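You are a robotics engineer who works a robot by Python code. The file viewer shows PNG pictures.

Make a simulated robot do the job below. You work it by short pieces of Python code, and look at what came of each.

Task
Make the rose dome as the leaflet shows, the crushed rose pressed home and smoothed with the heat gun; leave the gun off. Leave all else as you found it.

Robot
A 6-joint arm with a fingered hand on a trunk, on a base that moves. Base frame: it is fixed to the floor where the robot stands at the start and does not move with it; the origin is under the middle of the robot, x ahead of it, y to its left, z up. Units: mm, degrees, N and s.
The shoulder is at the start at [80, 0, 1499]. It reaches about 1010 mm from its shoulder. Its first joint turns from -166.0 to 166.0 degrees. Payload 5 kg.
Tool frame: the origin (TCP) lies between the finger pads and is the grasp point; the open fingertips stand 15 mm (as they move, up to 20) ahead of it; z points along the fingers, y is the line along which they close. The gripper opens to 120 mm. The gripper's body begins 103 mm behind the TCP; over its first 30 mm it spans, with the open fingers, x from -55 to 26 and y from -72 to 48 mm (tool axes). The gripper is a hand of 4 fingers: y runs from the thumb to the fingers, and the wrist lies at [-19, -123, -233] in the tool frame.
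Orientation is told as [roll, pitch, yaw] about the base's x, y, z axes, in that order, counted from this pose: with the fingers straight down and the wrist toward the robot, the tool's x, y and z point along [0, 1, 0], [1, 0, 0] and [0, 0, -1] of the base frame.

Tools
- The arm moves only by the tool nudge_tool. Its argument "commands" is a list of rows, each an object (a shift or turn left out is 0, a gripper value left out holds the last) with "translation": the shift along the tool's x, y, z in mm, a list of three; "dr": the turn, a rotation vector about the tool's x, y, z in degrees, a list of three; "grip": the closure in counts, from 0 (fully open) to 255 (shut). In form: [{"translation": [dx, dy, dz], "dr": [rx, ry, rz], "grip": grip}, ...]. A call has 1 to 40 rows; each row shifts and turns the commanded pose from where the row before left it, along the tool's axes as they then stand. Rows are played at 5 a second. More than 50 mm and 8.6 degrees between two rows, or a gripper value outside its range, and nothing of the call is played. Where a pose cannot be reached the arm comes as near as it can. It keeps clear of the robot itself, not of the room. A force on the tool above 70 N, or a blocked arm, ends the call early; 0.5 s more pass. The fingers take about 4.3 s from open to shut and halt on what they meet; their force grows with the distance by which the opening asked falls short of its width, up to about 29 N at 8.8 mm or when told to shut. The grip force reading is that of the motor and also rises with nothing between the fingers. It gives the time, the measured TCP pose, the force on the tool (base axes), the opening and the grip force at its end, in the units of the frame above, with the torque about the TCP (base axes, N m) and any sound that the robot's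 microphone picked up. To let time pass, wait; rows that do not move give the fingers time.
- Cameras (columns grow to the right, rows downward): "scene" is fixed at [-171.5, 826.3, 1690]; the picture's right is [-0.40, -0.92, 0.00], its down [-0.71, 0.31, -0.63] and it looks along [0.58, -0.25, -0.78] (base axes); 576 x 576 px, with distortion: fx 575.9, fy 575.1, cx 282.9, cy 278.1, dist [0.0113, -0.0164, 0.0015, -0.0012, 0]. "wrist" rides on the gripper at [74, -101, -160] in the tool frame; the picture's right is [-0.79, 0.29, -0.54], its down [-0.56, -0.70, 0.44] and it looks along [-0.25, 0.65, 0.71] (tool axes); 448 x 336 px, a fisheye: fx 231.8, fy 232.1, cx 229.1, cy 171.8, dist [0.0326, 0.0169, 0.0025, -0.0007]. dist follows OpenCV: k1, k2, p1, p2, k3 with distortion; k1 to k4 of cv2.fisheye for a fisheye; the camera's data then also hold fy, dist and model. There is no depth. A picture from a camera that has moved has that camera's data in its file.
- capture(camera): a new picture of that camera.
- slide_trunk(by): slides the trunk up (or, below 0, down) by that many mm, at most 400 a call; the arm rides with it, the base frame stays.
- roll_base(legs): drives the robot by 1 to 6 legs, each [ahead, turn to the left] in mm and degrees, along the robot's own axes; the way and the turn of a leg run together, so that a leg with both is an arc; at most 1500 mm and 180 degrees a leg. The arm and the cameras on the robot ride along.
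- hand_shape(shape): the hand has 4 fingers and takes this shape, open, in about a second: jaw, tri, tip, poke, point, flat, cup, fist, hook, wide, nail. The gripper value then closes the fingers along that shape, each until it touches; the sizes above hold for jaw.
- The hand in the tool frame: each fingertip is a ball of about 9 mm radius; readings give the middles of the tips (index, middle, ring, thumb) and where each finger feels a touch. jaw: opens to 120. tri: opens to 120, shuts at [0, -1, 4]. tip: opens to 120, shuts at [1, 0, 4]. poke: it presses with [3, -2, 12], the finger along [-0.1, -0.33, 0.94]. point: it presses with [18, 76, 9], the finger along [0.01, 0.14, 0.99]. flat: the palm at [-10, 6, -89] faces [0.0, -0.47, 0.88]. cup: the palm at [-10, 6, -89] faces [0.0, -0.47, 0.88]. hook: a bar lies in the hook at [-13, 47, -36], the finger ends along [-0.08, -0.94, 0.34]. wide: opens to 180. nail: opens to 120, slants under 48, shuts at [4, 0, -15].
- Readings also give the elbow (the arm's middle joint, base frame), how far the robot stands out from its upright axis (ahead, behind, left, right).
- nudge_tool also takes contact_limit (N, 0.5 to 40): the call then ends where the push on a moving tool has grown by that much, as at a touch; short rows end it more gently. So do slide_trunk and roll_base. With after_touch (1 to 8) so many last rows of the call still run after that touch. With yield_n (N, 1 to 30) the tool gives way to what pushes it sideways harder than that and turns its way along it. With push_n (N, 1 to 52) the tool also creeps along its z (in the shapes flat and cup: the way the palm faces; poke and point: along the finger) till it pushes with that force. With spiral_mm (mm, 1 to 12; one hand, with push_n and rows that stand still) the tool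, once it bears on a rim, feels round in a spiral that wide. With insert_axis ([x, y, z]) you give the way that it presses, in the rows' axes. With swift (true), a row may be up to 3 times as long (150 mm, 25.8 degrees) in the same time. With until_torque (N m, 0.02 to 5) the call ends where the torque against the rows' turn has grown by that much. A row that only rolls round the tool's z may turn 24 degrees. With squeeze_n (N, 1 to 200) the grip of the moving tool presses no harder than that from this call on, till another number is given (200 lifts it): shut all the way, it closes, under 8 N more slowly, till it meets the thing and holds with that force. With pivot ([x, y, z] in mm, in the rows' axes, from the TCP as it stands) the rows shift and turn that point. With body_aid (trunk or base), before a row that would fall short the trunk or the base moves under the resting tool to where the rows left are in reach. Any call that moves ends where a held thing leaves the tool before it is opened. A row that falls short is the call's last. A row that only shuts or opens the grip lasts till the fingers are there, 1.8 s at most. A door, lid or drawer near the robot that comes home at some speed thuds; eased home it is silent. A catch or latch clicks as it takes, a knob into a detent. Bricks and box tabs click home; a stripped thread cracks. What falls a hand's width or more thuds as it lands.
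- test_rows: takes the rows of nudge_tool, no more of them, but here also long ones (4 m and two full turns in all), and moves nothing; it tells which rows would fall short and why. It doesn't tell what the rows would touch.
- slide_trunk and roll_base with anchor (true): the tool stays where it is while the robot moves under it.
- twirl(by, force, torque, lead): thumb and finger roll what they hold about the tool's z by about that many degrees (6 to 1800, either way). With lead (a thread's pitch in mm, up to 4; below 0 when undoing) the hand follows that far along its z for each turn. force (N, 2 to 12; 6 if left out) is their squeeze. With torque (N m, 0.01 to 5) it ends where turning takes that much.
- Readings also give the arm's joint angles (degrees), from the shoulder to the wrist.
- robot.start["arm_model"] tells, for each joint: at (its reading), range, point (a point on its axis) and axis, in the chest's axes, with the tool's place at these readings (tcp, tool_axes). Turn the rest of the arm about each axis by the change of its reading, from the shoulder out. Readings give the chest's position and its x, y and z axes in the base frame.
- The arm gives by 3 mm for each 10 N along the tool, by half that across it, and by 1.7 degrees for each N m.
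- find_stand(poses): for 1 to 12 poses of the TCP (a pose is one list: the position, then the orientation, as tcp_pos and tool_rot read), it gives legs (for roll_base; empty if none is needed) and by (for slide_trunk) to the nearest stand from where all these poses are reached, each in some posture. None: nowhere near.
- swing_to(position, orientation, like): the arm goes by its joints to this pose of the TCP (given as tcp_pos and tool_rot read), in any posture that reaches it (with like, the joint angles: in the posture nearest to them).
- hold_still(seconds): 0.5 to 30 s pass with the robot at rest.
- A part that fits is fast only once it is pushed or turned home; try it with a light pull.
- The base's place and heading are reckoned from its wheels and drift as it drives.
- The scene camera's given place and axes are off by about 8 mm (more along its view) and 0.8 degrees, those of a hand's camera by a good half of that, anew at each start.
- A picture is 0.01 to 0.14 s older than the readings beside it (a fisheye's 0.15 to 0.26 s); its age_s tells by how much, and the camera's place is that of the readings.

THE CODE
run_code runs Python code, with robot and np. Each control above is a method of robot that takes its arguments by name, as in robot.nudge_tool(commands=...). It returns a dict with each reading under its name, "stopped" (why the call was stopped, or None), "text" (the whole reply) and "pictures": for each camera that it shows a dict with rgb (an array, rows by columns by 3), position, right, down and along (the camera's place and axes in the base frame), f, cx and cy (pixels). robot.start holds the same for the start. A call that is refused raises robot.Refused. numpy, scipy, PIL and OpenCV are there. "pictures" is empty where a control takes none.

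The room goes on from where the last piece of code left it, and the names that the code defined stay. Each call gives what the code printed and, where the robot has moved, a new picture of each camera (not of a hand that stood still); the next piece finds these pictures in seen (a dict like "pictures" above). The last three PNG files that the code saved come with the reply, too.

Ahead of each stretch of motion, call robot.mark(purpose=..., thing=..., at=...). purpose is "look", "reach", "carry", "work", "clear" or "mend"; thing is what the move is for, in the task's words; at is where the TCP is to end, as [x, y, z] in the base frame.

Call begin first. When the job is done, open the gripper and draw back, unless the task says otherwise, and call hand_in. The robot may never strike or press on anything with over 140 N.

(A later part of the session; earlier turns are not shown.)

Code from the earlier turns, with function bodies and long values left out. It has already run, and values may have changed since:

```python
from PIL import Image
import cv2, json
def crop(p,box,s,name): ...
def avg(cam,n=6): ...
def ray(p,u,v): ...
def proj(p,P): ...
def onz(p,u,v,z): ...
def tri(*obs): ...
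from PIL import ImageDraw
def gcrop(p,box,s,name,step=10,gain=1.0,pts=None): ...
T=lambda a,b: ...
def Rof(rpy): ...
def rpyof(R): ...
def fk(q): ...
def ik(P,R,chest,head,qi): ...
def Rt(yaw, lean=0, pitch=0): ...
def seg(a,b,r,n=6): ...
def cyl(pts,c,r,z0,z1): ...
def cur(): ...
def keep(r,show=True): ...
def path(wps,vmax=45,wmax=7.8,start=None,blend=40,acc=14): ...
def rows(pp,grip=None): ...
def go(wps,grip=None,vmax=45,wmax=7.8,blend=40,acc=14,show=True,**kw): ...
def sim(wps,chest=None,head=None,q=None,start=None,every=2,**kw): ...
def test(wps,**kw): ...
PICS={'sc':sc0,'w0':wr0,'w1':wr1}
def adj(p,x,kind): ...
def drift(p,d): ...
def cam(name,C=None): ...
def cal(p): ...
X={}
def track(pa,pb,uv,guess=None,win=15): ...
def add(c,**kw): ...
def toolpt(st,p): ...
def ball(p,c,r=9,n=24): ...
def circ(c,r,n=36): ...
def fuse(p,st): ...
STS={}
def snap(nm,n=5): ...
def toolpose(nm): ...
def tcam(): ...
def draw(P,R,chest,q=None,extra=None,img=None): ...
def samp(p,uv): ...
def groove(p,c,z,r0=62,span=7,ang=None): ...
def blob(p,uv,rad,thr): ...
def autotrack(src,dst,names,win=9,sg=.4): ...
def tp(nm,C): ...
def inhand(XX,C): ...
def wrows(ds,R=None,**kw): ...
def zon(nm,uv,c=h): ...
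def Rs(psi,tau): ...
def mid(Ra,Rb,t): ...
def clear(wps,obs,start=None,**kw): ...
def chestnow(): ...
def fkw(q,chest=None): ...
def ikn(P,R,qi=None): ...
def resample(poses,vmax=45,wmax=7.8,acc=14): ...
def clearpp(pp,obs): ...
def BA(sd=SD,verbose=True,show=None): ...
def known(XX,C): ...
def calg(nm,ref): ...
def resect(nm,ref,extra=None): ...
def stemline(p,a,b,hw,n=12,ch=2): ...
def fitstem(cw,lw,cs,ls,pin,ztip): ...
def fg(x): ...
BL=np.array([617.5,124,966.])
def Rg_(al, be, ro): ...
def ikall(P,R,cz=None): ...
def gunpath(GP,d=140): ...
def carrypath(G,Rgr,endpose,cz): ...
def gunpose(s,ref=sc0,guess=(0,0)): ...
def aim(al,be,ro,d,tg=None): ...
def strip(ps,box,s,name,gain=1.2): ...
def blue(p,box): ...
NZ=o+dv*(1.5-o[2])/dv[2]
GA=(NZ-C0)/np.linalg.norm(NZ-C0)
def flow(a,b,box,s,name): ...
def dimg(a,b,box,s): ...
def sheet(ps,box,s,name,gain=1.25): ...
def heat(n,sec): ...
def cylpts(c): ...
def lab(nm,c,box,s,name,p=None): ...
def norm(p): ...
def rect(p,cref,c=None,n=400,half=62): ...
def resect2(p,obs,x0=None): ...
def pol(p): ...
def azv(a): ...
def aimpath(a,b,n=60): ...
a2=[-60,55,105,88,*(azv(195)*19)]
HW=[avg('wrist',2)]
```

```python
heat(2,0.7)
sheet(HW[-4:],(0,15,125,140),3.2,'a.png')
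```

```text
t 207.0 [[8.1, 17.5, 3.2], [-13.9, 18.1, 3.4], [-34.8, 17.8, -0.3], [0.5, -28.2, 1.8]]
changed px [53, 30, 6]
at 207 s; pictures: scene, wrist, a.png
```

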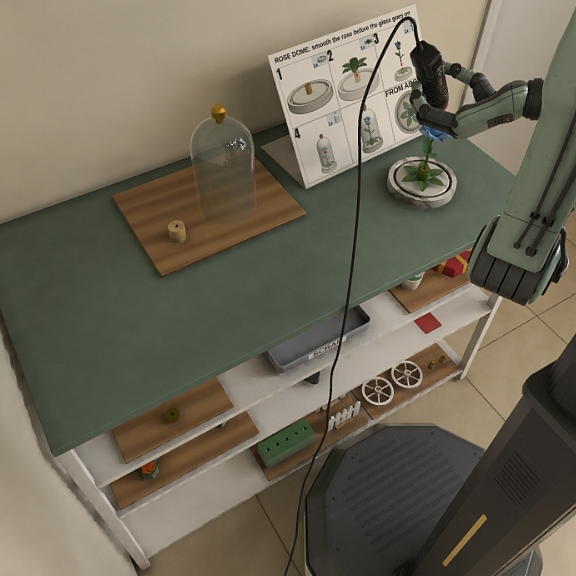

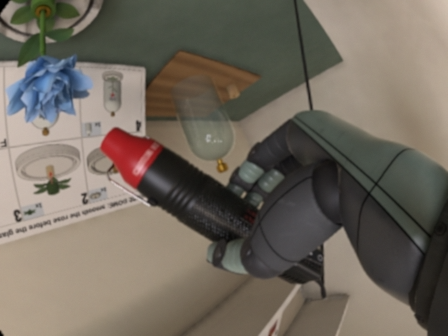

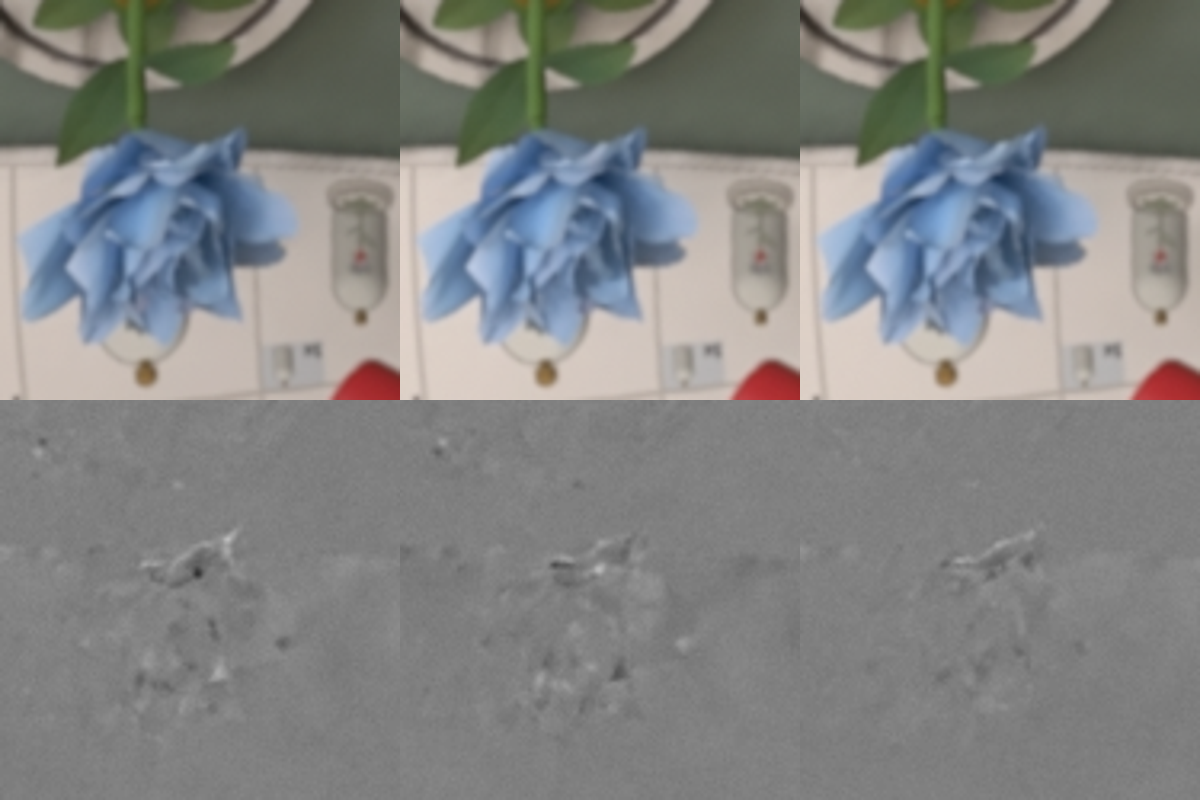

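```python
heat(2,1.0)
sheet(HW[-4:],(0,15,125,140),3.2,'a.png')
```

```text
t 209.0 [[7.7, 17.4, 4.3], [-14.2, 18.2, 3.3], [-35.0, 17.9, -1.4], [0.6, -28.5, 2.1]]
changed px [6, 31, 26]
at 209 s; pictures: scene, wrist, a.png
```

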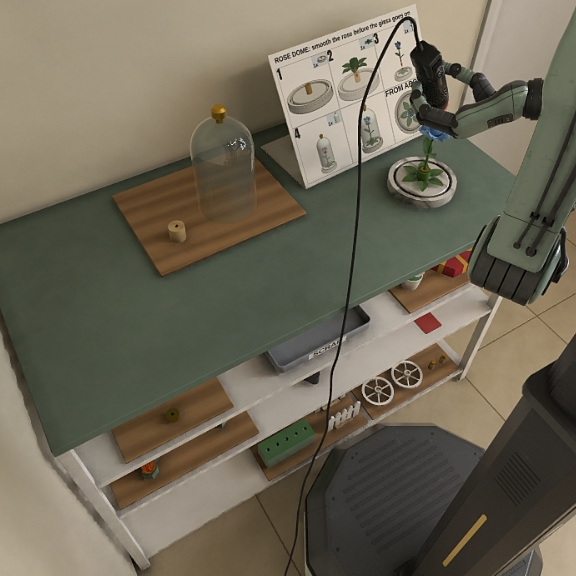

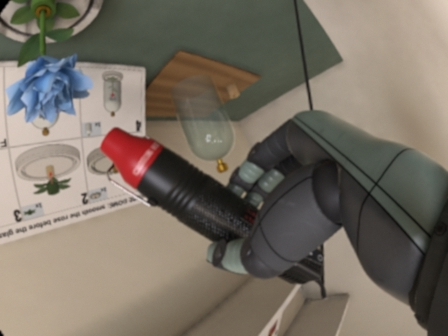

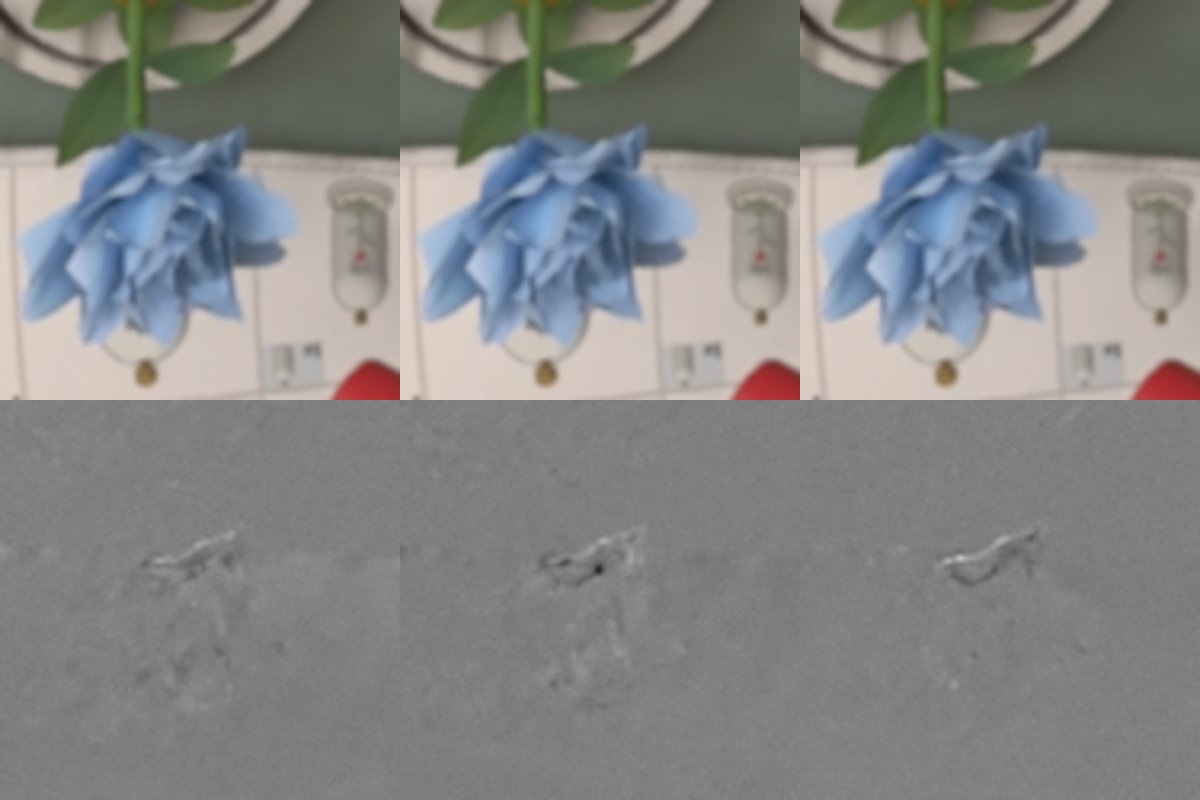

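```python
a3=[-60,55,105,88,*(azv(158)*19)]
pp,ts=resample(aimpath(a2,a3,30),8,3,4)
print(len(pp),pp[-1][0],cur()[0],aim(*a2[:4],tg=BL+a2[4:7])[0])
rw=rows(pp,None)
print(robot.test_rows(commands=rw)['text'])
```

```text
4 [ 536.03898799  241.53531117 1138.58564086] [ 537.3  228.2 1138.9] [ 535.30289052  229.50022404 1138.58564086]
every row is in reach
fingertips at the last pose, as now bent (base frame): [[540.0, 257.0, 1119.0], [533.0, 269.0, 1136.0], [522.0, 279.0, 1153.0], [545.0, 215.0, 1161.0]]
at 209 s; pictures: scene, wrist
```

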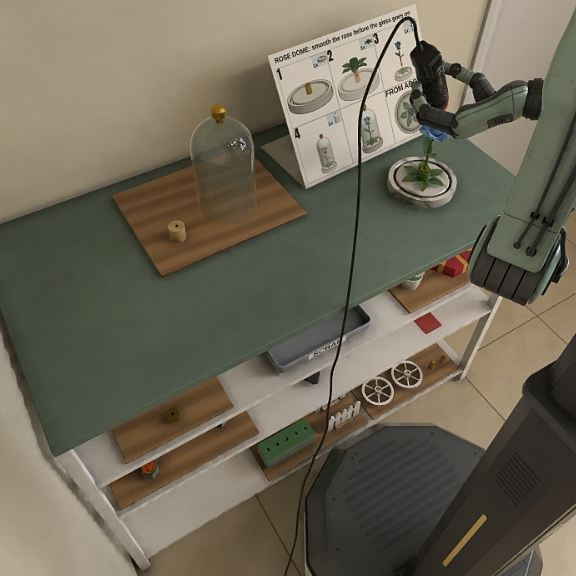

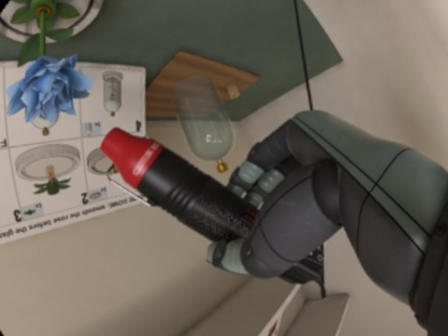

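```python
robot.mark(purpose='work',thing='smooth the crushed rose with the heat gun',at=pp[-1][0].round().tolist())
keep(robot.nudge_tool(commands=rw))
HW.append(avg('wrist',3))
heat(3,1.2)
sheet(HW[-4:],(0,15,125,140),3.2,'a.png')
```

```text
time_s: 209.9 | tcp_pos: [536.2, 242.2, 1139.2] | tool_rot: [-100.7, 37.0, 101.3] | force: [-1.1, -0.2, -3.4] | wrist_torque: [-0.09, -0.02, 0.02] | finger_gap: 33.3 | grip_force: 25.7 | shape: jaw | fingertips: [[7.9, 23.7, 4.7], [-13.7, 24.3, 5.9], [-35.8, 23.5, -0.4], [1.0, -34.9, 3.0]] | touch: [[8.1, 17.8, 4.5], [-13.6, 18.2, 2.8], [-34.8, 18.4, -1.1], [-1.0, -28.2, 1.5]] | joint angles: [61.3, -7.7, 0.0, 113.8, 79.4, -105.2, 157.2] | joints allow a turn about the tool's z of: [20.0, -50.0] | robot x, y, heading: [66.5, 341.6, 6.4] | chest position: [64.3, 338.9, 1544.1] | stopped: None
t 213.5 [[8.1, 18.0, 3.8], [-14.5, 18.2, 2.7], [-35.1, 17.9, -1.1], [-0.1, -27.9, 2.5]]
changed px [4619, 29, 16]
at 214 s; pictures: scene, wrist, a.png
```

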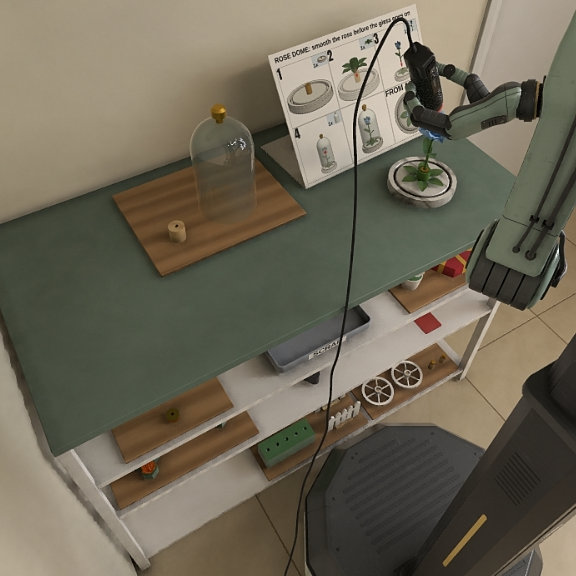

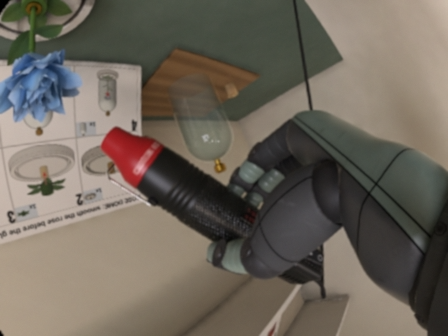

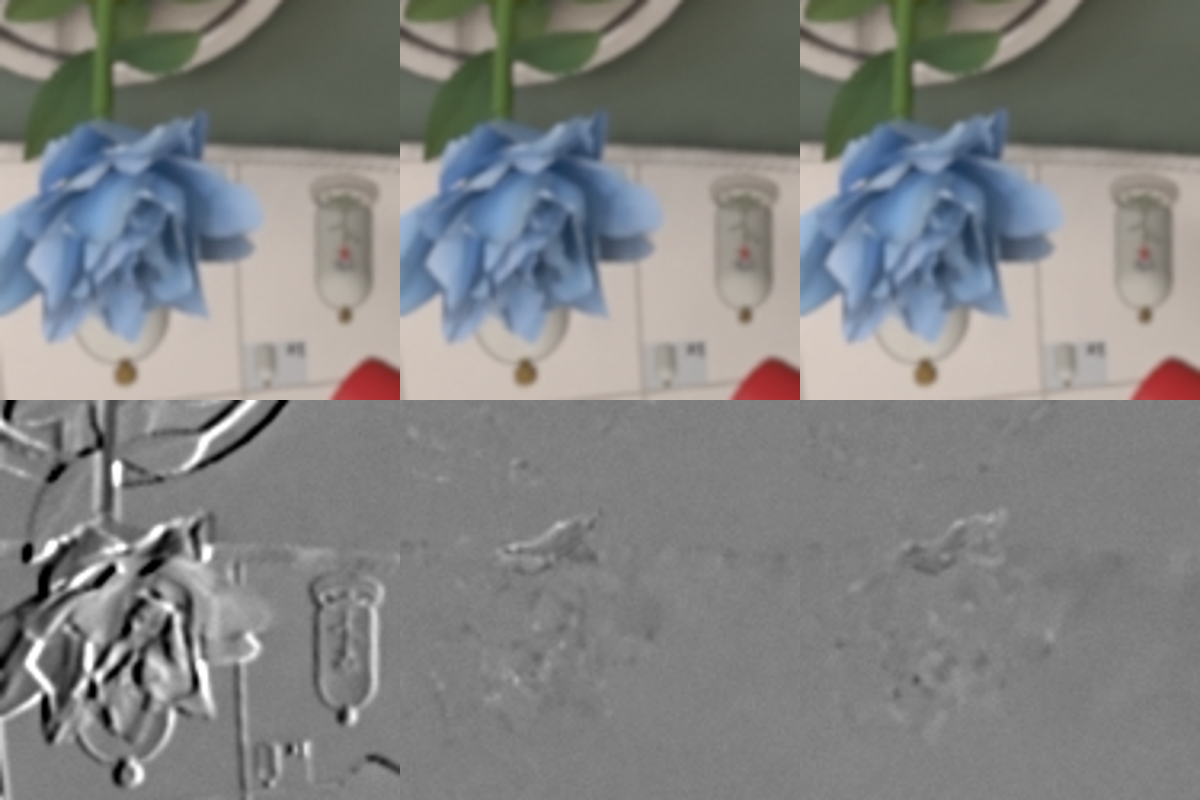

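```python
w,s=snap('w60',8)
P,R=cur()
pts=[P+R@(NZ+GA*d) for d in range(-60,150,10)]
cw=cal(w)
uv=[proj(cw,q) for q in pts]
ax=[proj(cw,np.array([617.5,124,z])) for z in range(850,1000,10)]
gcrop(w,(0,0,180,200),5,'a.png',20,1.2,pts=[np.ravel(u) for u in uv+ax])
strip([HW[0],HW[3],HW[6],HW[12]],(0,40,100,125),4.5,'b.png',1.0)
gcrop(w,(0,40,100,125),10,'c.png',10,0.9)
```

```text
at 214 s; pictures: a.png, b.png, c.png
```

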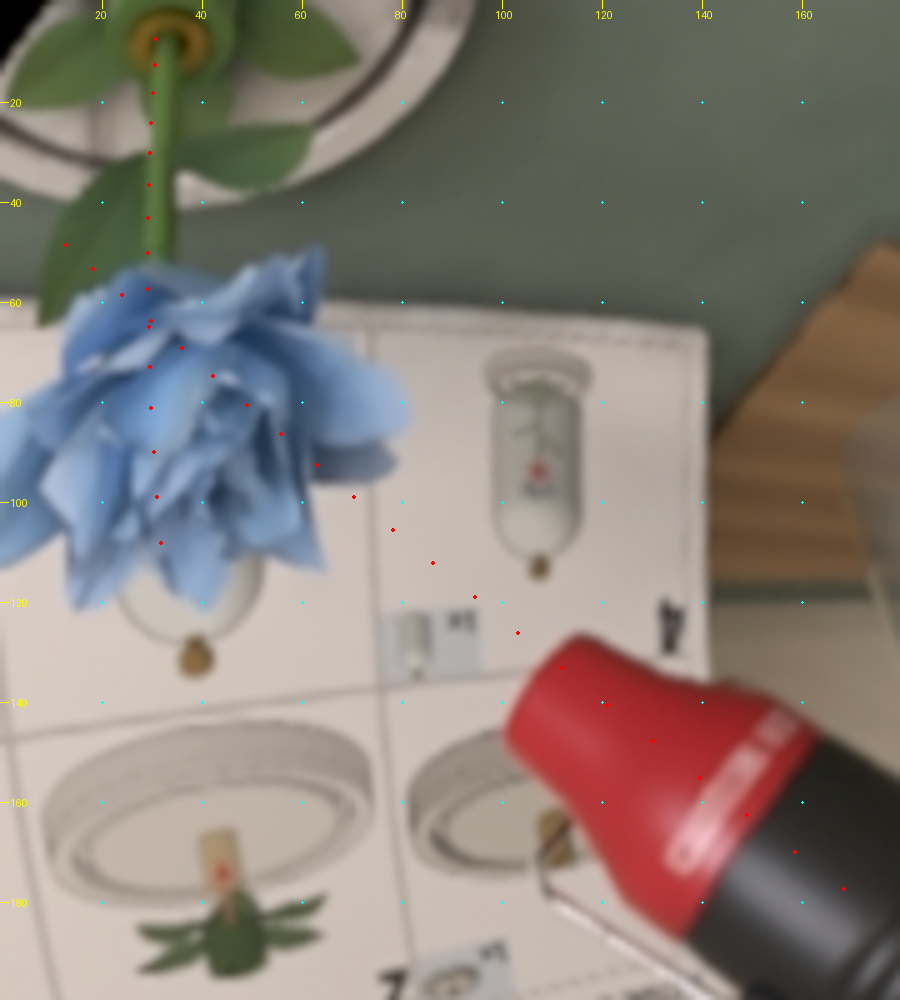

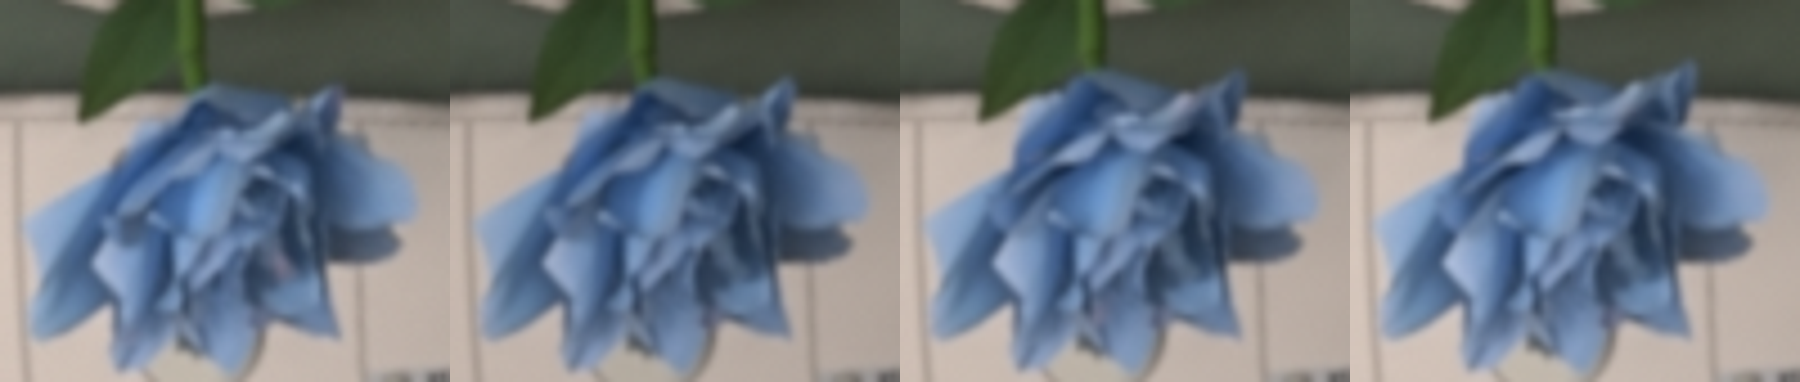

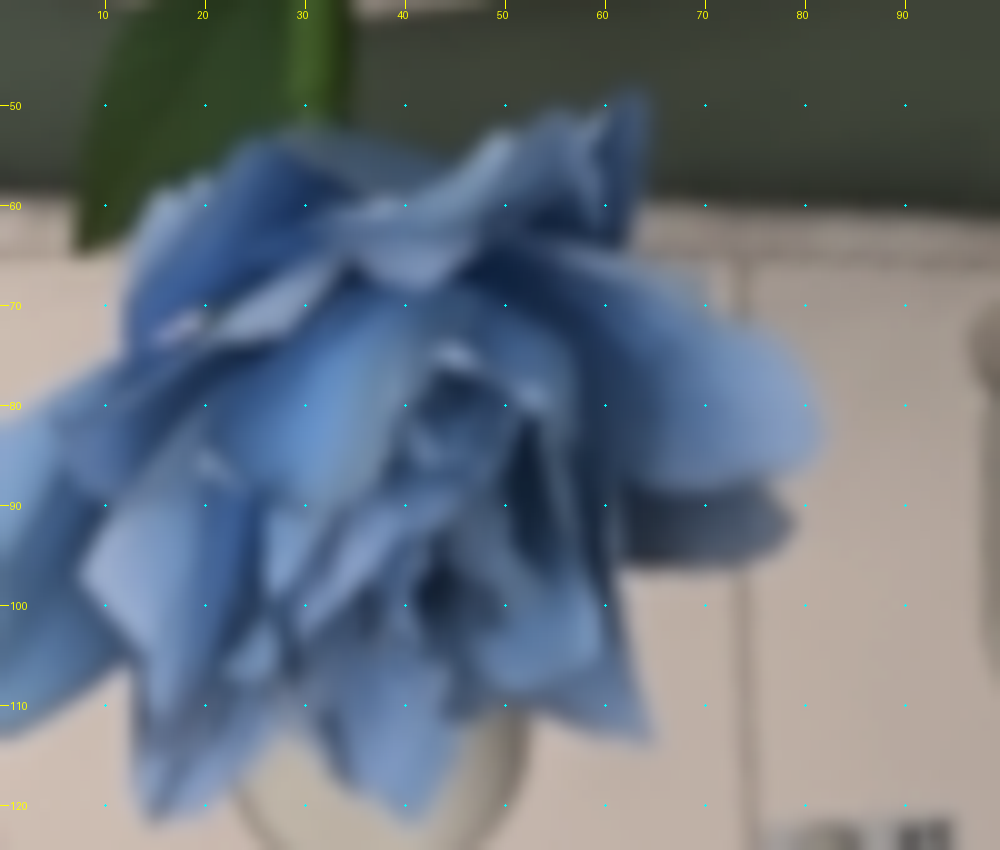

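```python
for k,p in PICS.items():
    try:
        c=cal(p);uv=np.ravel(proj(c,BL));print(k,np.round(p['position']),uv.round(),STS[k]['time_s'] if k in STS else None)
    except Exception as e: print(k,e)
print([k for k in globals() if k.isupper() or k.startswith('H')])
```

```text
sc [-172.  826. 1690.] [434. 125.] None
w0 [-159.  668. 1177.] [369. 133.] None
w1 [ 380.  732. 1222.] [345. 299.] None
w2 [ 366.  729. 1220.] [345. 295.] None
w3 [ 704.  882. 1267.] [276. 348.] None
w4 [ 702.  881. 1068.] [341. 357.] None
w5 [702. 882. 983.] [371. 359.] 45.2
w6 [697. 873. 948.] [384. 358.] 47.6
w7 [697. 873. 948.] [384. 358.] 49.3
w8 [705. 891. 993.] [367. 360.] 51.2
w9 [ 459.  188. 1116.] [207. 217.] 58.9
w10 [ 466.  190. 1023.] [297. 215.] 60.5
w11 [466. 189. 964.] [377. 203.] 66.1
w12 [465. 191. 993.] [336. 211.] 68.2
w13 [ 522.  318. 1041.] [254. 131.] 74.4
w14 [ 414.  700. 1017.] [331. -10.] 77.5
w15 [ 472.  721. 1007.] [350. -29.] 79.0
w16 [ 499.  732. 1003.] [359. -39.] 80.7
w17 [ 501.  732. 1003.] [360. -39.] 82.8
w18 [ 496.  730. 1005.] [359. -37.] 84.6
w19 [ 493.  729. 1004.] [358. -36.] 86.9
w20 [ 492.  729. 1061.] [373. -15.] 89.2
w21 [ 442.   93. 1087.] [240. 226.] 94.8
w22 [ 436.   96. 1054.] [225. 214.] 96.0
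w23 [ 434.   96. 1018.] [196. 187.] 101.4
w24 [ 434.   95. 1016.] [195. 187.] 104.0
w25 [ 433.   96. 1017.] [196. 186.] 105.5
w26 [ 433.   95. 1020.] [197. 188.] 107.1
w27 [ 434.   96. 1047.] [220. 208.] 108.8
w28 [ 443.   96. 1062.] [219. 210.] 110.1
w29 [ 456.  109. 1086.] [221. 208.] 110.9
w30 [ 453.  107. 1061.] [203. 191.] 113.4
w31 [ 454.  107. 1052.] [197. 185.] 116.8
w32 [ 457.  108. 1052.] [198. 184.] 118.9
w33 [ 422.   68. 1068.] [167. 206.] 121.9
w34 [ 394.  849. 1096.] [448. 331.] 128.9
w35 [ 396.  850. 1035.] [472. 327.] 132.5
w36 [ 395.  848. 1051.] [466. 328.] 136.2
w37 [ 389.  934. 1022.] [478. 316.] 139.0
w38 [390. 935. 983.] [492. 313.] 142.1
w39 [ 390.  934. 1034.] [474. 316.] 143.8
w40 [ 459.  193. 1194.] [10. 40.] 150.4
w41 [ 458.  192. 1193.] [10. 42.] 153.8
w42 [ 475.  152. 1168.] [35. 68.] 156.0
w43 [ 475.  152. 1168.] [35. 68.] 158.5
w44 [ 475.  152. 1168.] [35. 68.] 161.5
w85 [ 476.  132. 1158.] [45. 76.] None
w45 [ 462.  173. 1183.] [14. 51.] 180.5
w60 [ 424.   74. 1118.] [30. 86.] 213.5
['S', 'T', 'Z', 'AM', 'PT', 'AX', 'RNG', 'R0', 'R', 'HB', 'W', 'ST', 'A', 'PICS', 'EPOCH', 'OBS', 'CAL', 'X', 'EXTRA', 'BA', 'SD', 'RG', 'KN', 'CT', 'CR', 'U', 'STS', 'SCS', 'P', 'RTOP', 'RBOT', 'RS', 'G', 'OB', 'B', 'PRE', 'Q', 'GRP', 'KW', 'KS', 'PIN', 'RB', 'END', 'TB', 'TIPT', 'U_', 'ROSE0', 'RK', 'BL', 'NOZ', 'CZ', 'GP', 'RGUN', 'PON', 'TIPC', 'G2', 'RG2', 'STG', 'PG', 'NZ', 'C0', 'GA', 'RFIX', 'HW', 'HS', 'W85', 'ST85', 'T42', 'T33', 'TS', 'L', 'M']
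at 214 s; pictures: none, as the robot has not moved
```

```python
def view(p,c,half=65,n=380,gain=1.1):
    cc=cal(p);d=c-cc['position'];d/=np.linalg.norm(d);r=np.cross(d,[0,0,1]);r/=np.linalg.norm(r);dn=np.cross(d,r)
    g=np.linspace(-half,half,n);U_,V_=np.meshgrid(g,g);Q=c+U_.reshape(-1,1)*r+V_.reshape(-1,1)*dn
    uv=np.array(proj(cc,Q)).reshape(n,n,2).astype(np.float32)
    a=(255*(p['rgb']/255.)**(1/gain)).astype(np.uint8)
    return cv2.remap(a,uv[...,0],uv[...,1],cv2.INTER_CUBIC)
def lab(a,t):
    im=Image.fromarray(a);ImageDraw.Draw(im).text((4,4),t,fill='yellow');return np.array(im)
names=['w23','w28','w29','w33','w42','w44','w85','w60']
ims=[lab(view(PICS[k],BL),k) for k in names]
Image.fromarray(np.vstack([np.hstack(ims[:4]),np.hstack(ims[4:])])).save('a.png')
hc=np.array([676,695,955.])
names=['w1','w3','w4','w8','w14','w15','w16','w19']
ims=[lab(view(PICS[k],hc),k) for k in names]
Image.fromarray(np.vstack([np.hstack(ims[:4]),np.hstack(ims[4:])])).save('b.png')
```

```text
at 214 s; pictures: a.png, b.png
```

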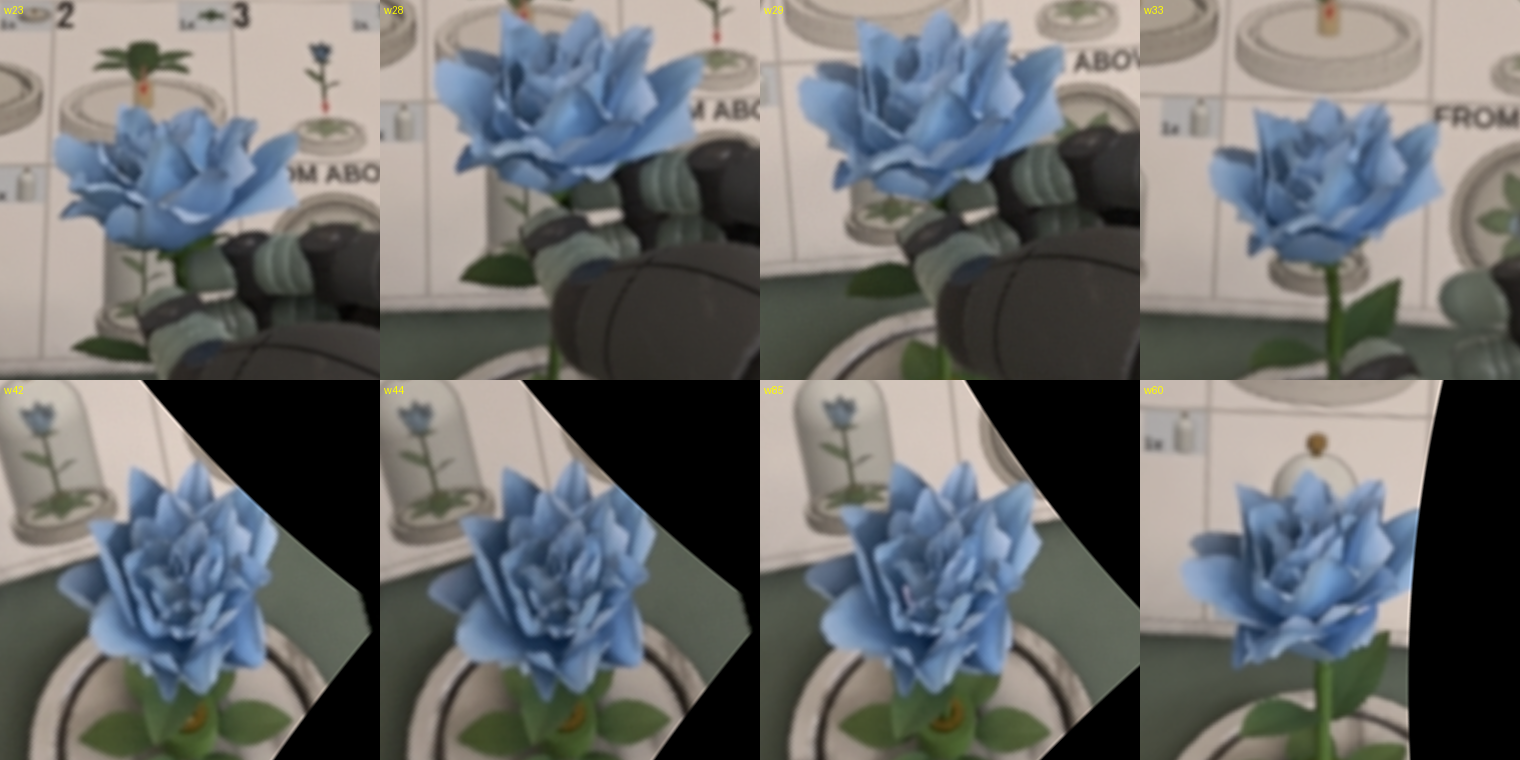

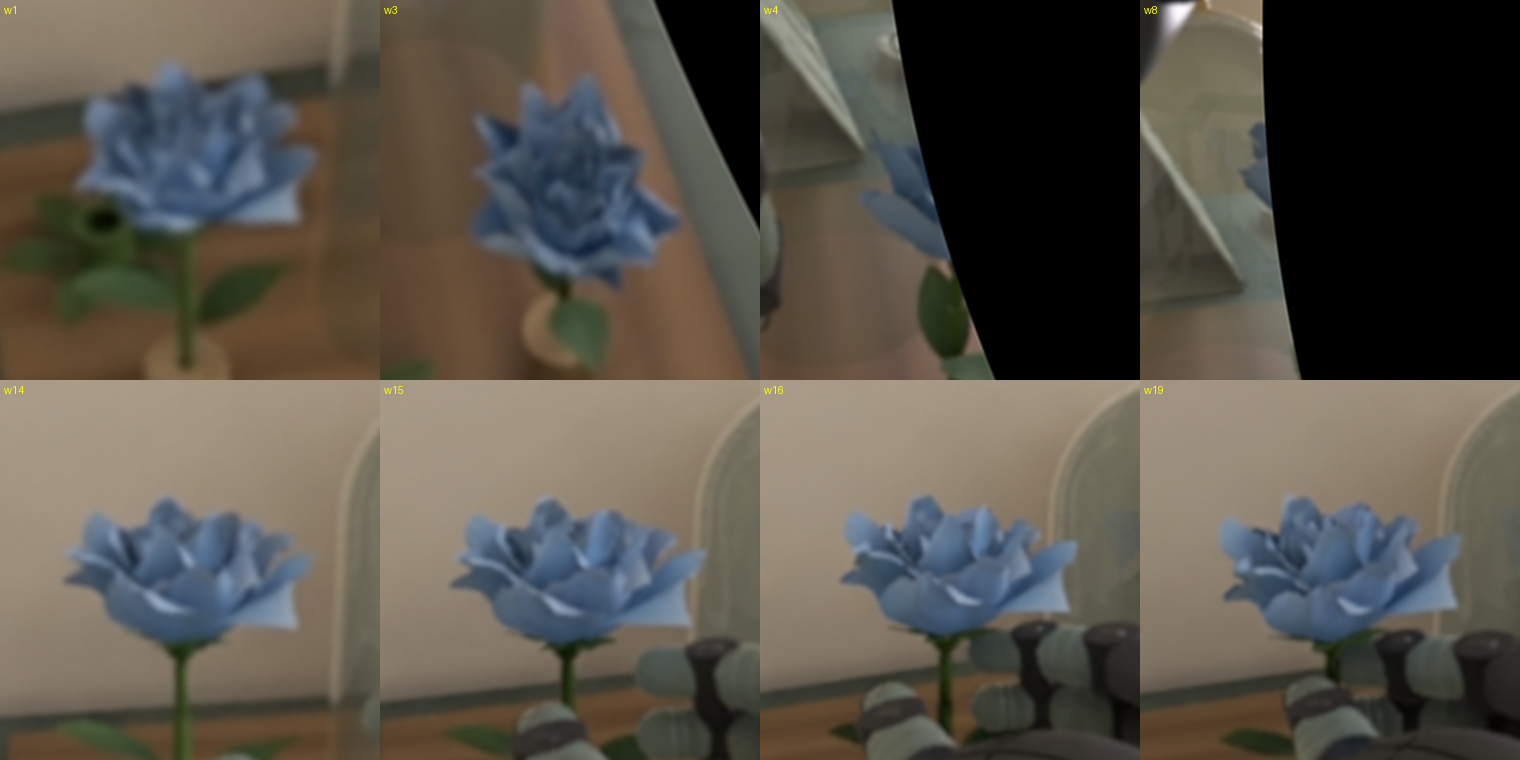

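```python
def leaf(p,u0,u1,v0,v1,n=600,gain=1.1):
    a,b,c_=X['lBL'],X['lBR'],X['lTL'];u=b-a;v=c_-a
    nu=n;nv=int(n*np.linalg.norm(v)*(v1-v0)/(np.linalg.norm(u)*(u1-u0)))
    U_,V_=np.meshgrid(np.linspace(u0,u1,nu),np.linspace(v1,v0,nv));Q=a+U_.reshape(-1,1)*u+V_.reshape(-1,1)*v
    uv=np.array(proj(cal(p),Q)).reshape(nv,nu,2).astype(np.float32)
    return cv2.remap((255*(p['rgb']/255.)**(1/gain)).astype(np.uint8),uv[...,0],uv[...,1],cv2.INTER_CUBIC)
ims=[lab(leaf(PICS[k],0,1,0,1,800),k) for k in ['w9','w10','w13','w21']]
Image.fromarray(np.vstack([np.hstack(ims[:2]),np.hstack(ims[2:])])).save('a.png')
```

```text
at 214 s; pictures: a.png
```

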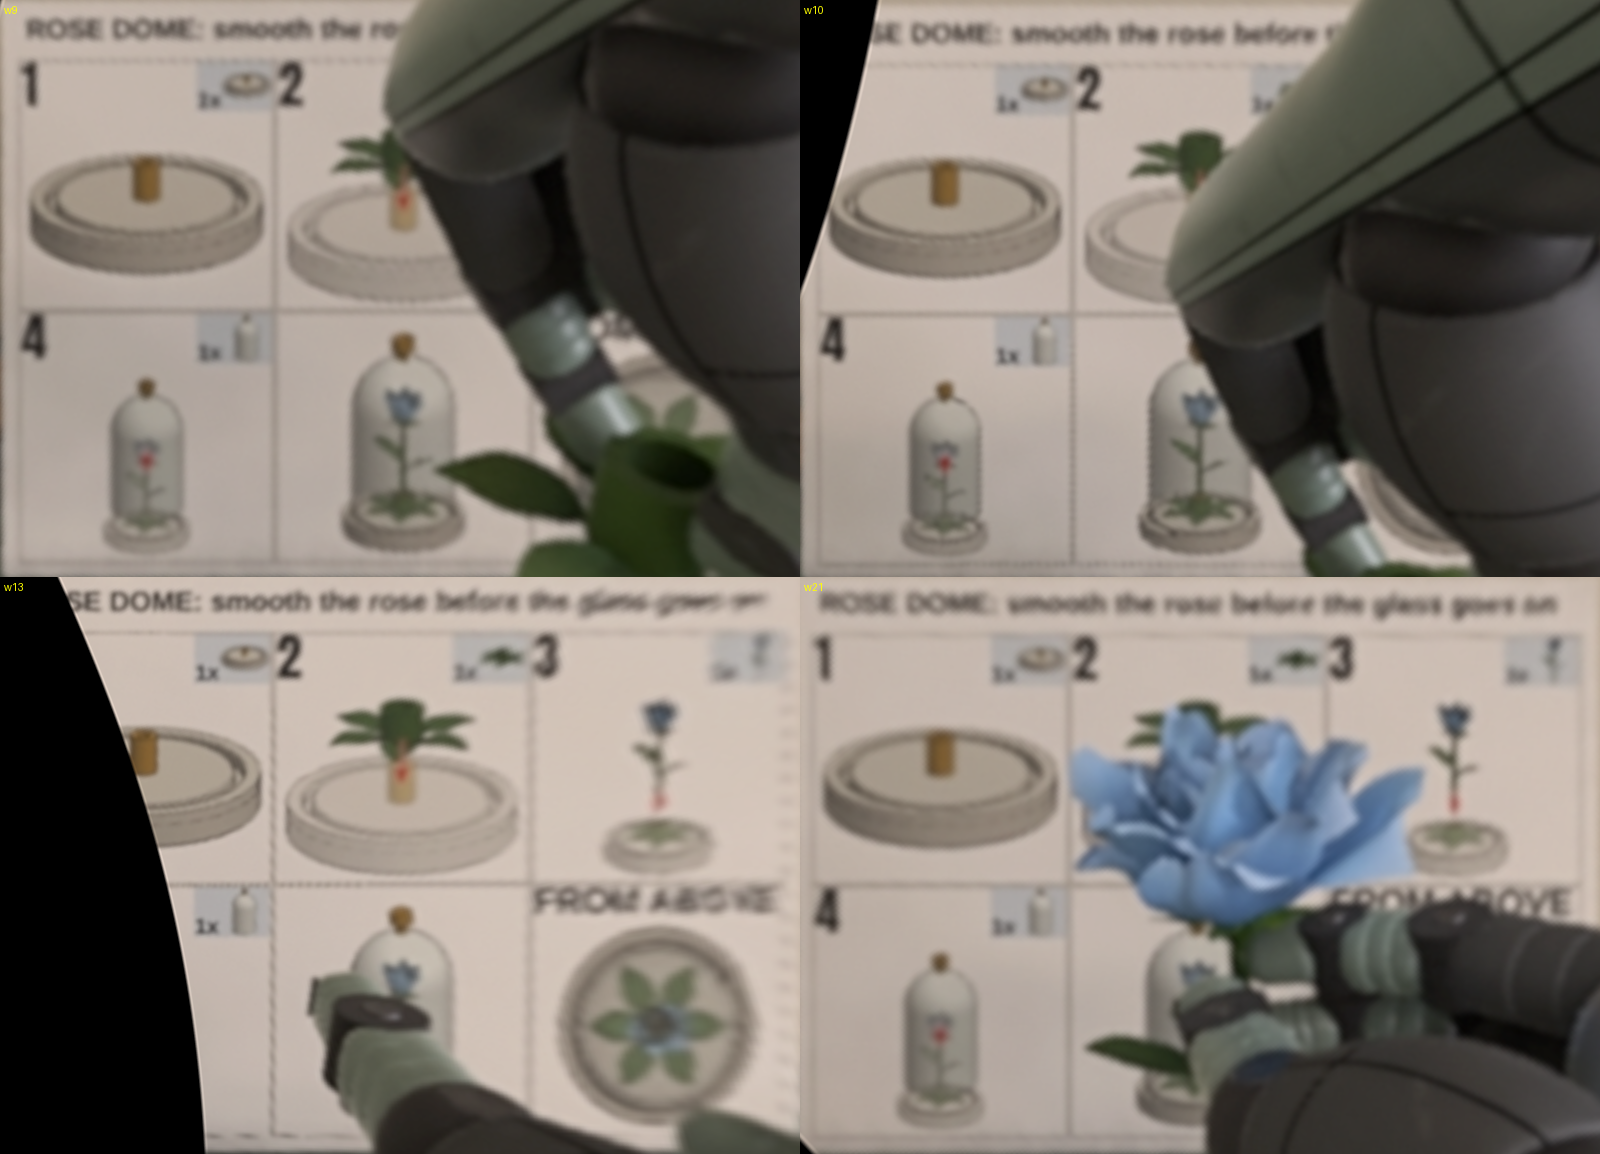

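```python
def gray(p): return cv2.cvtColor(p['rgb'],cv2.COLOR_RGB2GRAY).astype(np.float32)
def flow(a,b,box):
    A=a['rgb'].astype(np.float32);B=b['rgb'].astype(np.float32)
    k=np.median(B[15:140,:125]/np.maximum(A[15:140,:125],1),axis=(0,1));B=B/k
    M=(A+B)/2;gx=cv2.Sobel(M,cv2.CV_32F,1,0,ksize=3)/8;gy=cv2.Sobel(M,cv2.CV_32F,0,1,ksize=3)/8
    sl=(slice(box[1],box[3]),slice(box[0],box[2]))
    J=np.c_[gx[sl].ravel(),gy[sl].ravel()];return -np.linalg.lstsq(J,(B-A)[sl].ravel(),rcond=None)[0]
boxes={'Ctip':(64,50,76,62),'B':(44,60,60,72),'A':(26,68,42,78),'K':(24,56,44,66),'ref':(80,70,92,90)}
for i in range(12):
    print(i,{k:flow(HW[i],HW[i+1],b).round(2).tolist() for k,b in boxes.items()})
boxes2={'Ctip':(54,46,68,58),'B':(34,57,50,69),'A':(16,66,32,76),'K':(12,52,32,64),'ref':(72,70,85,90)}
for i in range(14,16):
    print(i,{k:flow(HW[i],HW[i+1],b).round(2).tolist() for k,b in boxes2.items()})
```

```text
0 {'Ctip': [0.38999998569488525, -0.05000000074505806], 'B': [0.3199999928474426, -0.15000000596046448], 'A': [0.12999999523162842, -0.05999999865889549], 'K': [0.1899999976158142, -0.05000000074505806], 'ref': [0.14000000059604645, -0.14000000059604645]}
1 {'Ctip': [0.009999999776482582, -0.07999999821186066], 'B': [0.27000001072883606, -0.3400000035762787], 'A': [-0.3499999940395355, -0.47999998927116394], 'K': [-0.6499999761581421, 0.05000000074505806], 'ref': [0.029999999329447746, 0.05000000074505806]}
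2 {'Ctip': [0.28999999165534973, -1.0499999523162842], 'B': [-0.3100000023841858, -0.7400000095367432], 'A': [-0.5899999737739563, -0.38999998569488525], 'K': [-1.1299999952316284, 0.15000000596046448], 'ref': [-0.11999999731779099, -0.10999999940395355]}
3 {'Ctip': [-0.5400000214576721, -0.5799999833106995], 'B': [-0.25999999046325684, -1.159999966621399], 'A': [-0.49000000953674316, -0.7599999904632568], 'K': [-0.949999988079071, 0.09000000357627869], 'ref': [-0.23000000417232513, -0.03999999910593033]}
4 {'Ctip': [-0.5600000023841858, -0.3100000023841858], 'B': [-0.03999999910593033, -0.9700000286102295], 'A': [-0.07999999821186066, -1.0299999713897705], 'K': [-0.8500000238418579, 0.1899999976158142], 'ref': [-0.12999999523162842, -0.07000000029802322]}
5 {'Ctip': [-0.20000000298023224, -0.6499999761581421], 'B': [-0.15000000596046448, -0.5899999737739563], 'A': [-0.17000000178813934, -0.5099999904632568], 'K': [0.009999999776482582, -0.27000001072883606], 'ref': [0.029999999329447746, 0.019999999552965164]}
6 {'Ctip': [0.029999999329447746, -0.3100000023841858], 'B': [0.07000000029802322, -0.23000000417232513], 'A': [0.09000000357627869, -0.05999999865889549], 'K': [-0.03999999910593033, 0.0], 'ref': [0.009999999776482582, 0.019999999552965164]}
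7 {'Ctip': [0.2800000011920929, -0.7300000190734863], 'B': [-0.05999999865889549, -0.33000001311302185], 'A': [-0.09000000357627869, 0.03999999910593033], 'K': [-0.07000000029802322, 0.09000000357627869], 'ref': [-0.14000000059604645, 0.0]}
8 {'Ctip': [-0.05999999865889549, -0.17000000178813934], 'B': [0.11999999731779099, -0.1899999976158142], 'A': [0.03999999910593033, -0.019999999552965164], 'K': [0.05000000074505806, -0.07999999821186066], 'ref': [0.10000000149011612, -0.029999999329447746]}
9 {'Ctip': [0.14000000059604645, -0.47999998927116394], 'B': [0.0, -0.23999999463558197], 'A': [-0.029999999329447746, 0.019999999552965164], 'K': [-0.019999999552965164, 0.009999999776482582], 'ref': [-0.1599999964237213, -0.05000000074505806]}
10 {'Ctip': [0.20999999344348907, -0.4399999976158142], 'B': [0.019999999552965164, -0.1899999976158142], 'A': [-0.009999999776482582, -0.0], 'K': [-0.05000000074505806, 0.019999999552965164], 'ref': [0.10000000149011612, 0.07000000029802322]}
11 {'Ctip': [-0.07000000029802322, -0.3700000047683716], 'B': [0.009999999776482582, -0.44999998807907104], 'A': [0.03999999910593033, -0.029999999329447746], 'K': [0.07999999821186066, -0.07000000029802322], 'ref': [-0.07000000029802322, -0.05000000074505806]}
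14 {'Ctip': [-0.09000000357627869, -0.4399999976158142], 'B': [-0.09000000357627869, -0.38999998569488525], 'A': [-0.03999999910593033, 0.029999999329447746], 'K': [0.029999999329447746, -0.07999999821186066], 'ref': [0.23000000417232513, -0.029999999329447746]}
15 {'Ctip': [0.23000000417232513, -0.550000011920929], 'B': [0.07999999821186066, -0.3199999928474426], 'A': [0.029999999329447746, -0.019999999552965164], 'K': [0.009999999776482582, 0.019999999552965164], 'ref': [-0.1599999964237213, 0.07999999821186066]}
at 214 s; pictures: none, as the robot has not moved
```

```python
for i in range(4):
    heat(1,1.2)
    f={k:np.round(flow(HW[-2],HW[-1],b).astype(float),2).tolist() for k,b in boxes2.items()};print(f)
    if abs(f['Ctip'][1])<.15 and abs(f['B'][1])<.12: break
sheet(HW[-5:] if len(HW)>=19 else HW[-4:],(0,15,125,140),3.0,'a.png')
```

```text
t 214.7 [[8.2, 18.3, 3.7], [-14.3, 18.4, 3.1], [-35.1, 17.7, -0.1], [0.1, -28.1, 1.5]]
{'Ctip': [-0.0, -0.06], 'B': [0.04, 0.02], 'A': [0.01, -0.02], 'K': [0.02, -0.05], 'ref': [-0.0, 0.03]}
changed px [29, 16, 0]
at 215 s; pictures: scene, wrist, a.png
```

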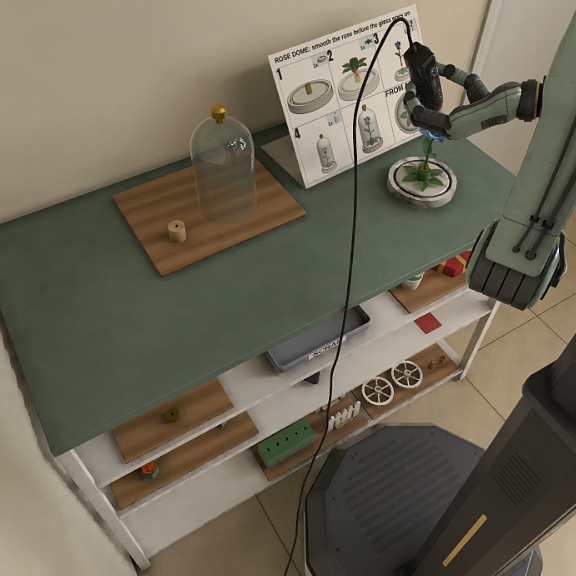

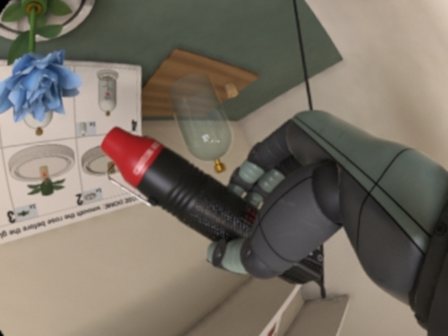

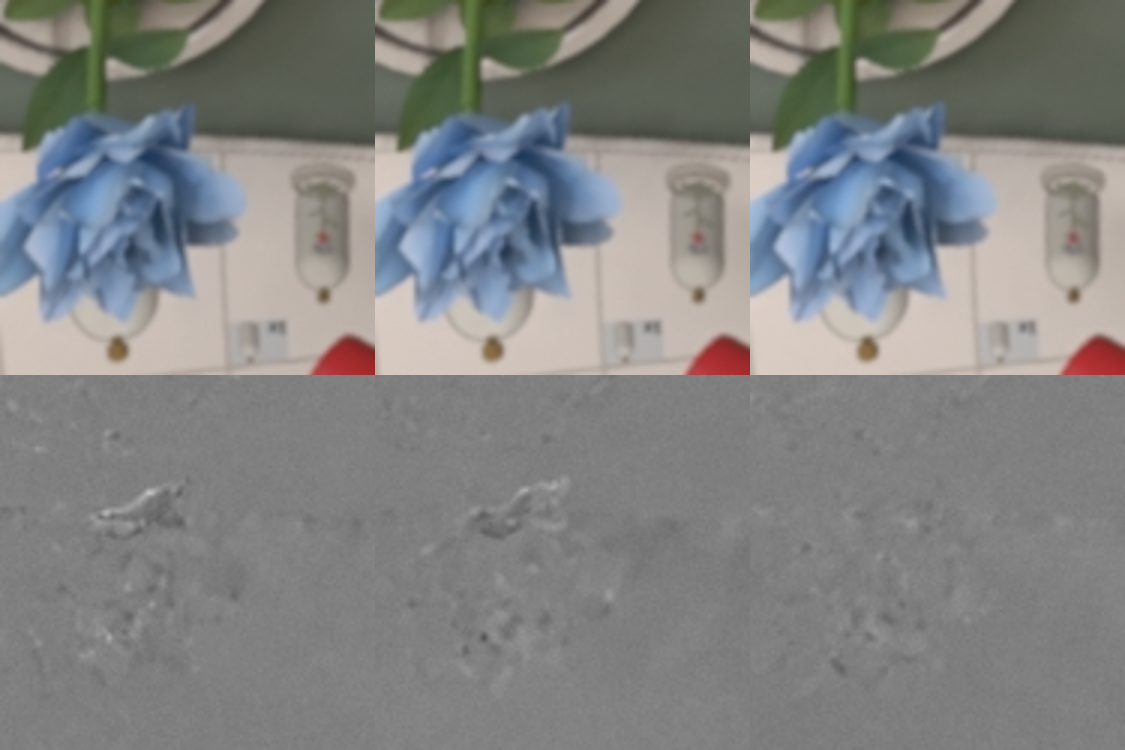

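```python
a4=[-60,57,107,90,*(azv(258)*19)]
pp,ts=resample(aimpath(a3,a4,30),12,3,5);rw=rows(pp,None)
t=robot.test_rows(commands=rw)['text'];print(len(rw),t[:60])
assert t.startswith('every row')
robot.mark(purpose='work',thing='smooth the crushed rose with the heat gun',at=pp[-1][0].round().tolist())
keep(robot.nudge_tool(commands=rw))
HW3=list(HW);HW.clear()
heat(1,0.6);heat(3,1.3)
sheet(HW[-4:],(0,20,135,150),3.2,'a.png')
```

```text
5 every row is in reach
fingertips at the last pose, as now be
time_s: 216.2 | tcp_pos: [552.7, 211.6, 1145.2] | tool_rot: [-100.9, 34.8, 99.4] | force: [-0.7, 0.2, -3.5] | wrist_torque: [-0.07, -0.03, 0.02] | finger_gap: 34.1 | grip_force: 26.4 | shape: jaw | fingertips: [[7.9, 23.7, 4.7], [-13.7, 24.3, 5.9], [-35.6, 24.7, 0.3], [-0.6, -34.6, 2.6]] | touch: [[8.3, 18.3, 3.8], [-13.5, 17.0, 2.8], [-34.8, 18.2, -1.3], [0.6, -27.5, 1.8]] | joint angles: [62.1, -3.8, 0.0, 110.1, 80.7, -104.4, 159.5] | joints allow a turn about the tool's z of: [20.0, -60.0] | robot x, y, heading: [66.5, 341.6, 6.4] | chest position: [64.4, 338.7, 1544.1] | stopped: None
t 216.9 [[7.6, 17.5, 4.4], [-13.6, 17.5, 2.7], [-34.9, 17.9, -0.7], [-0.2, -28.1, 2.3]]
t 220.8 [[8.5, 17.8, 3.4], [-13.7, 17.6, 2.7], [-34.3, 18.6, -0.3], [0.0, -28.3, 2.3]]
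changed px [22, 0, 50]
at 221 s; pictures: scene, wrist, a.png
```

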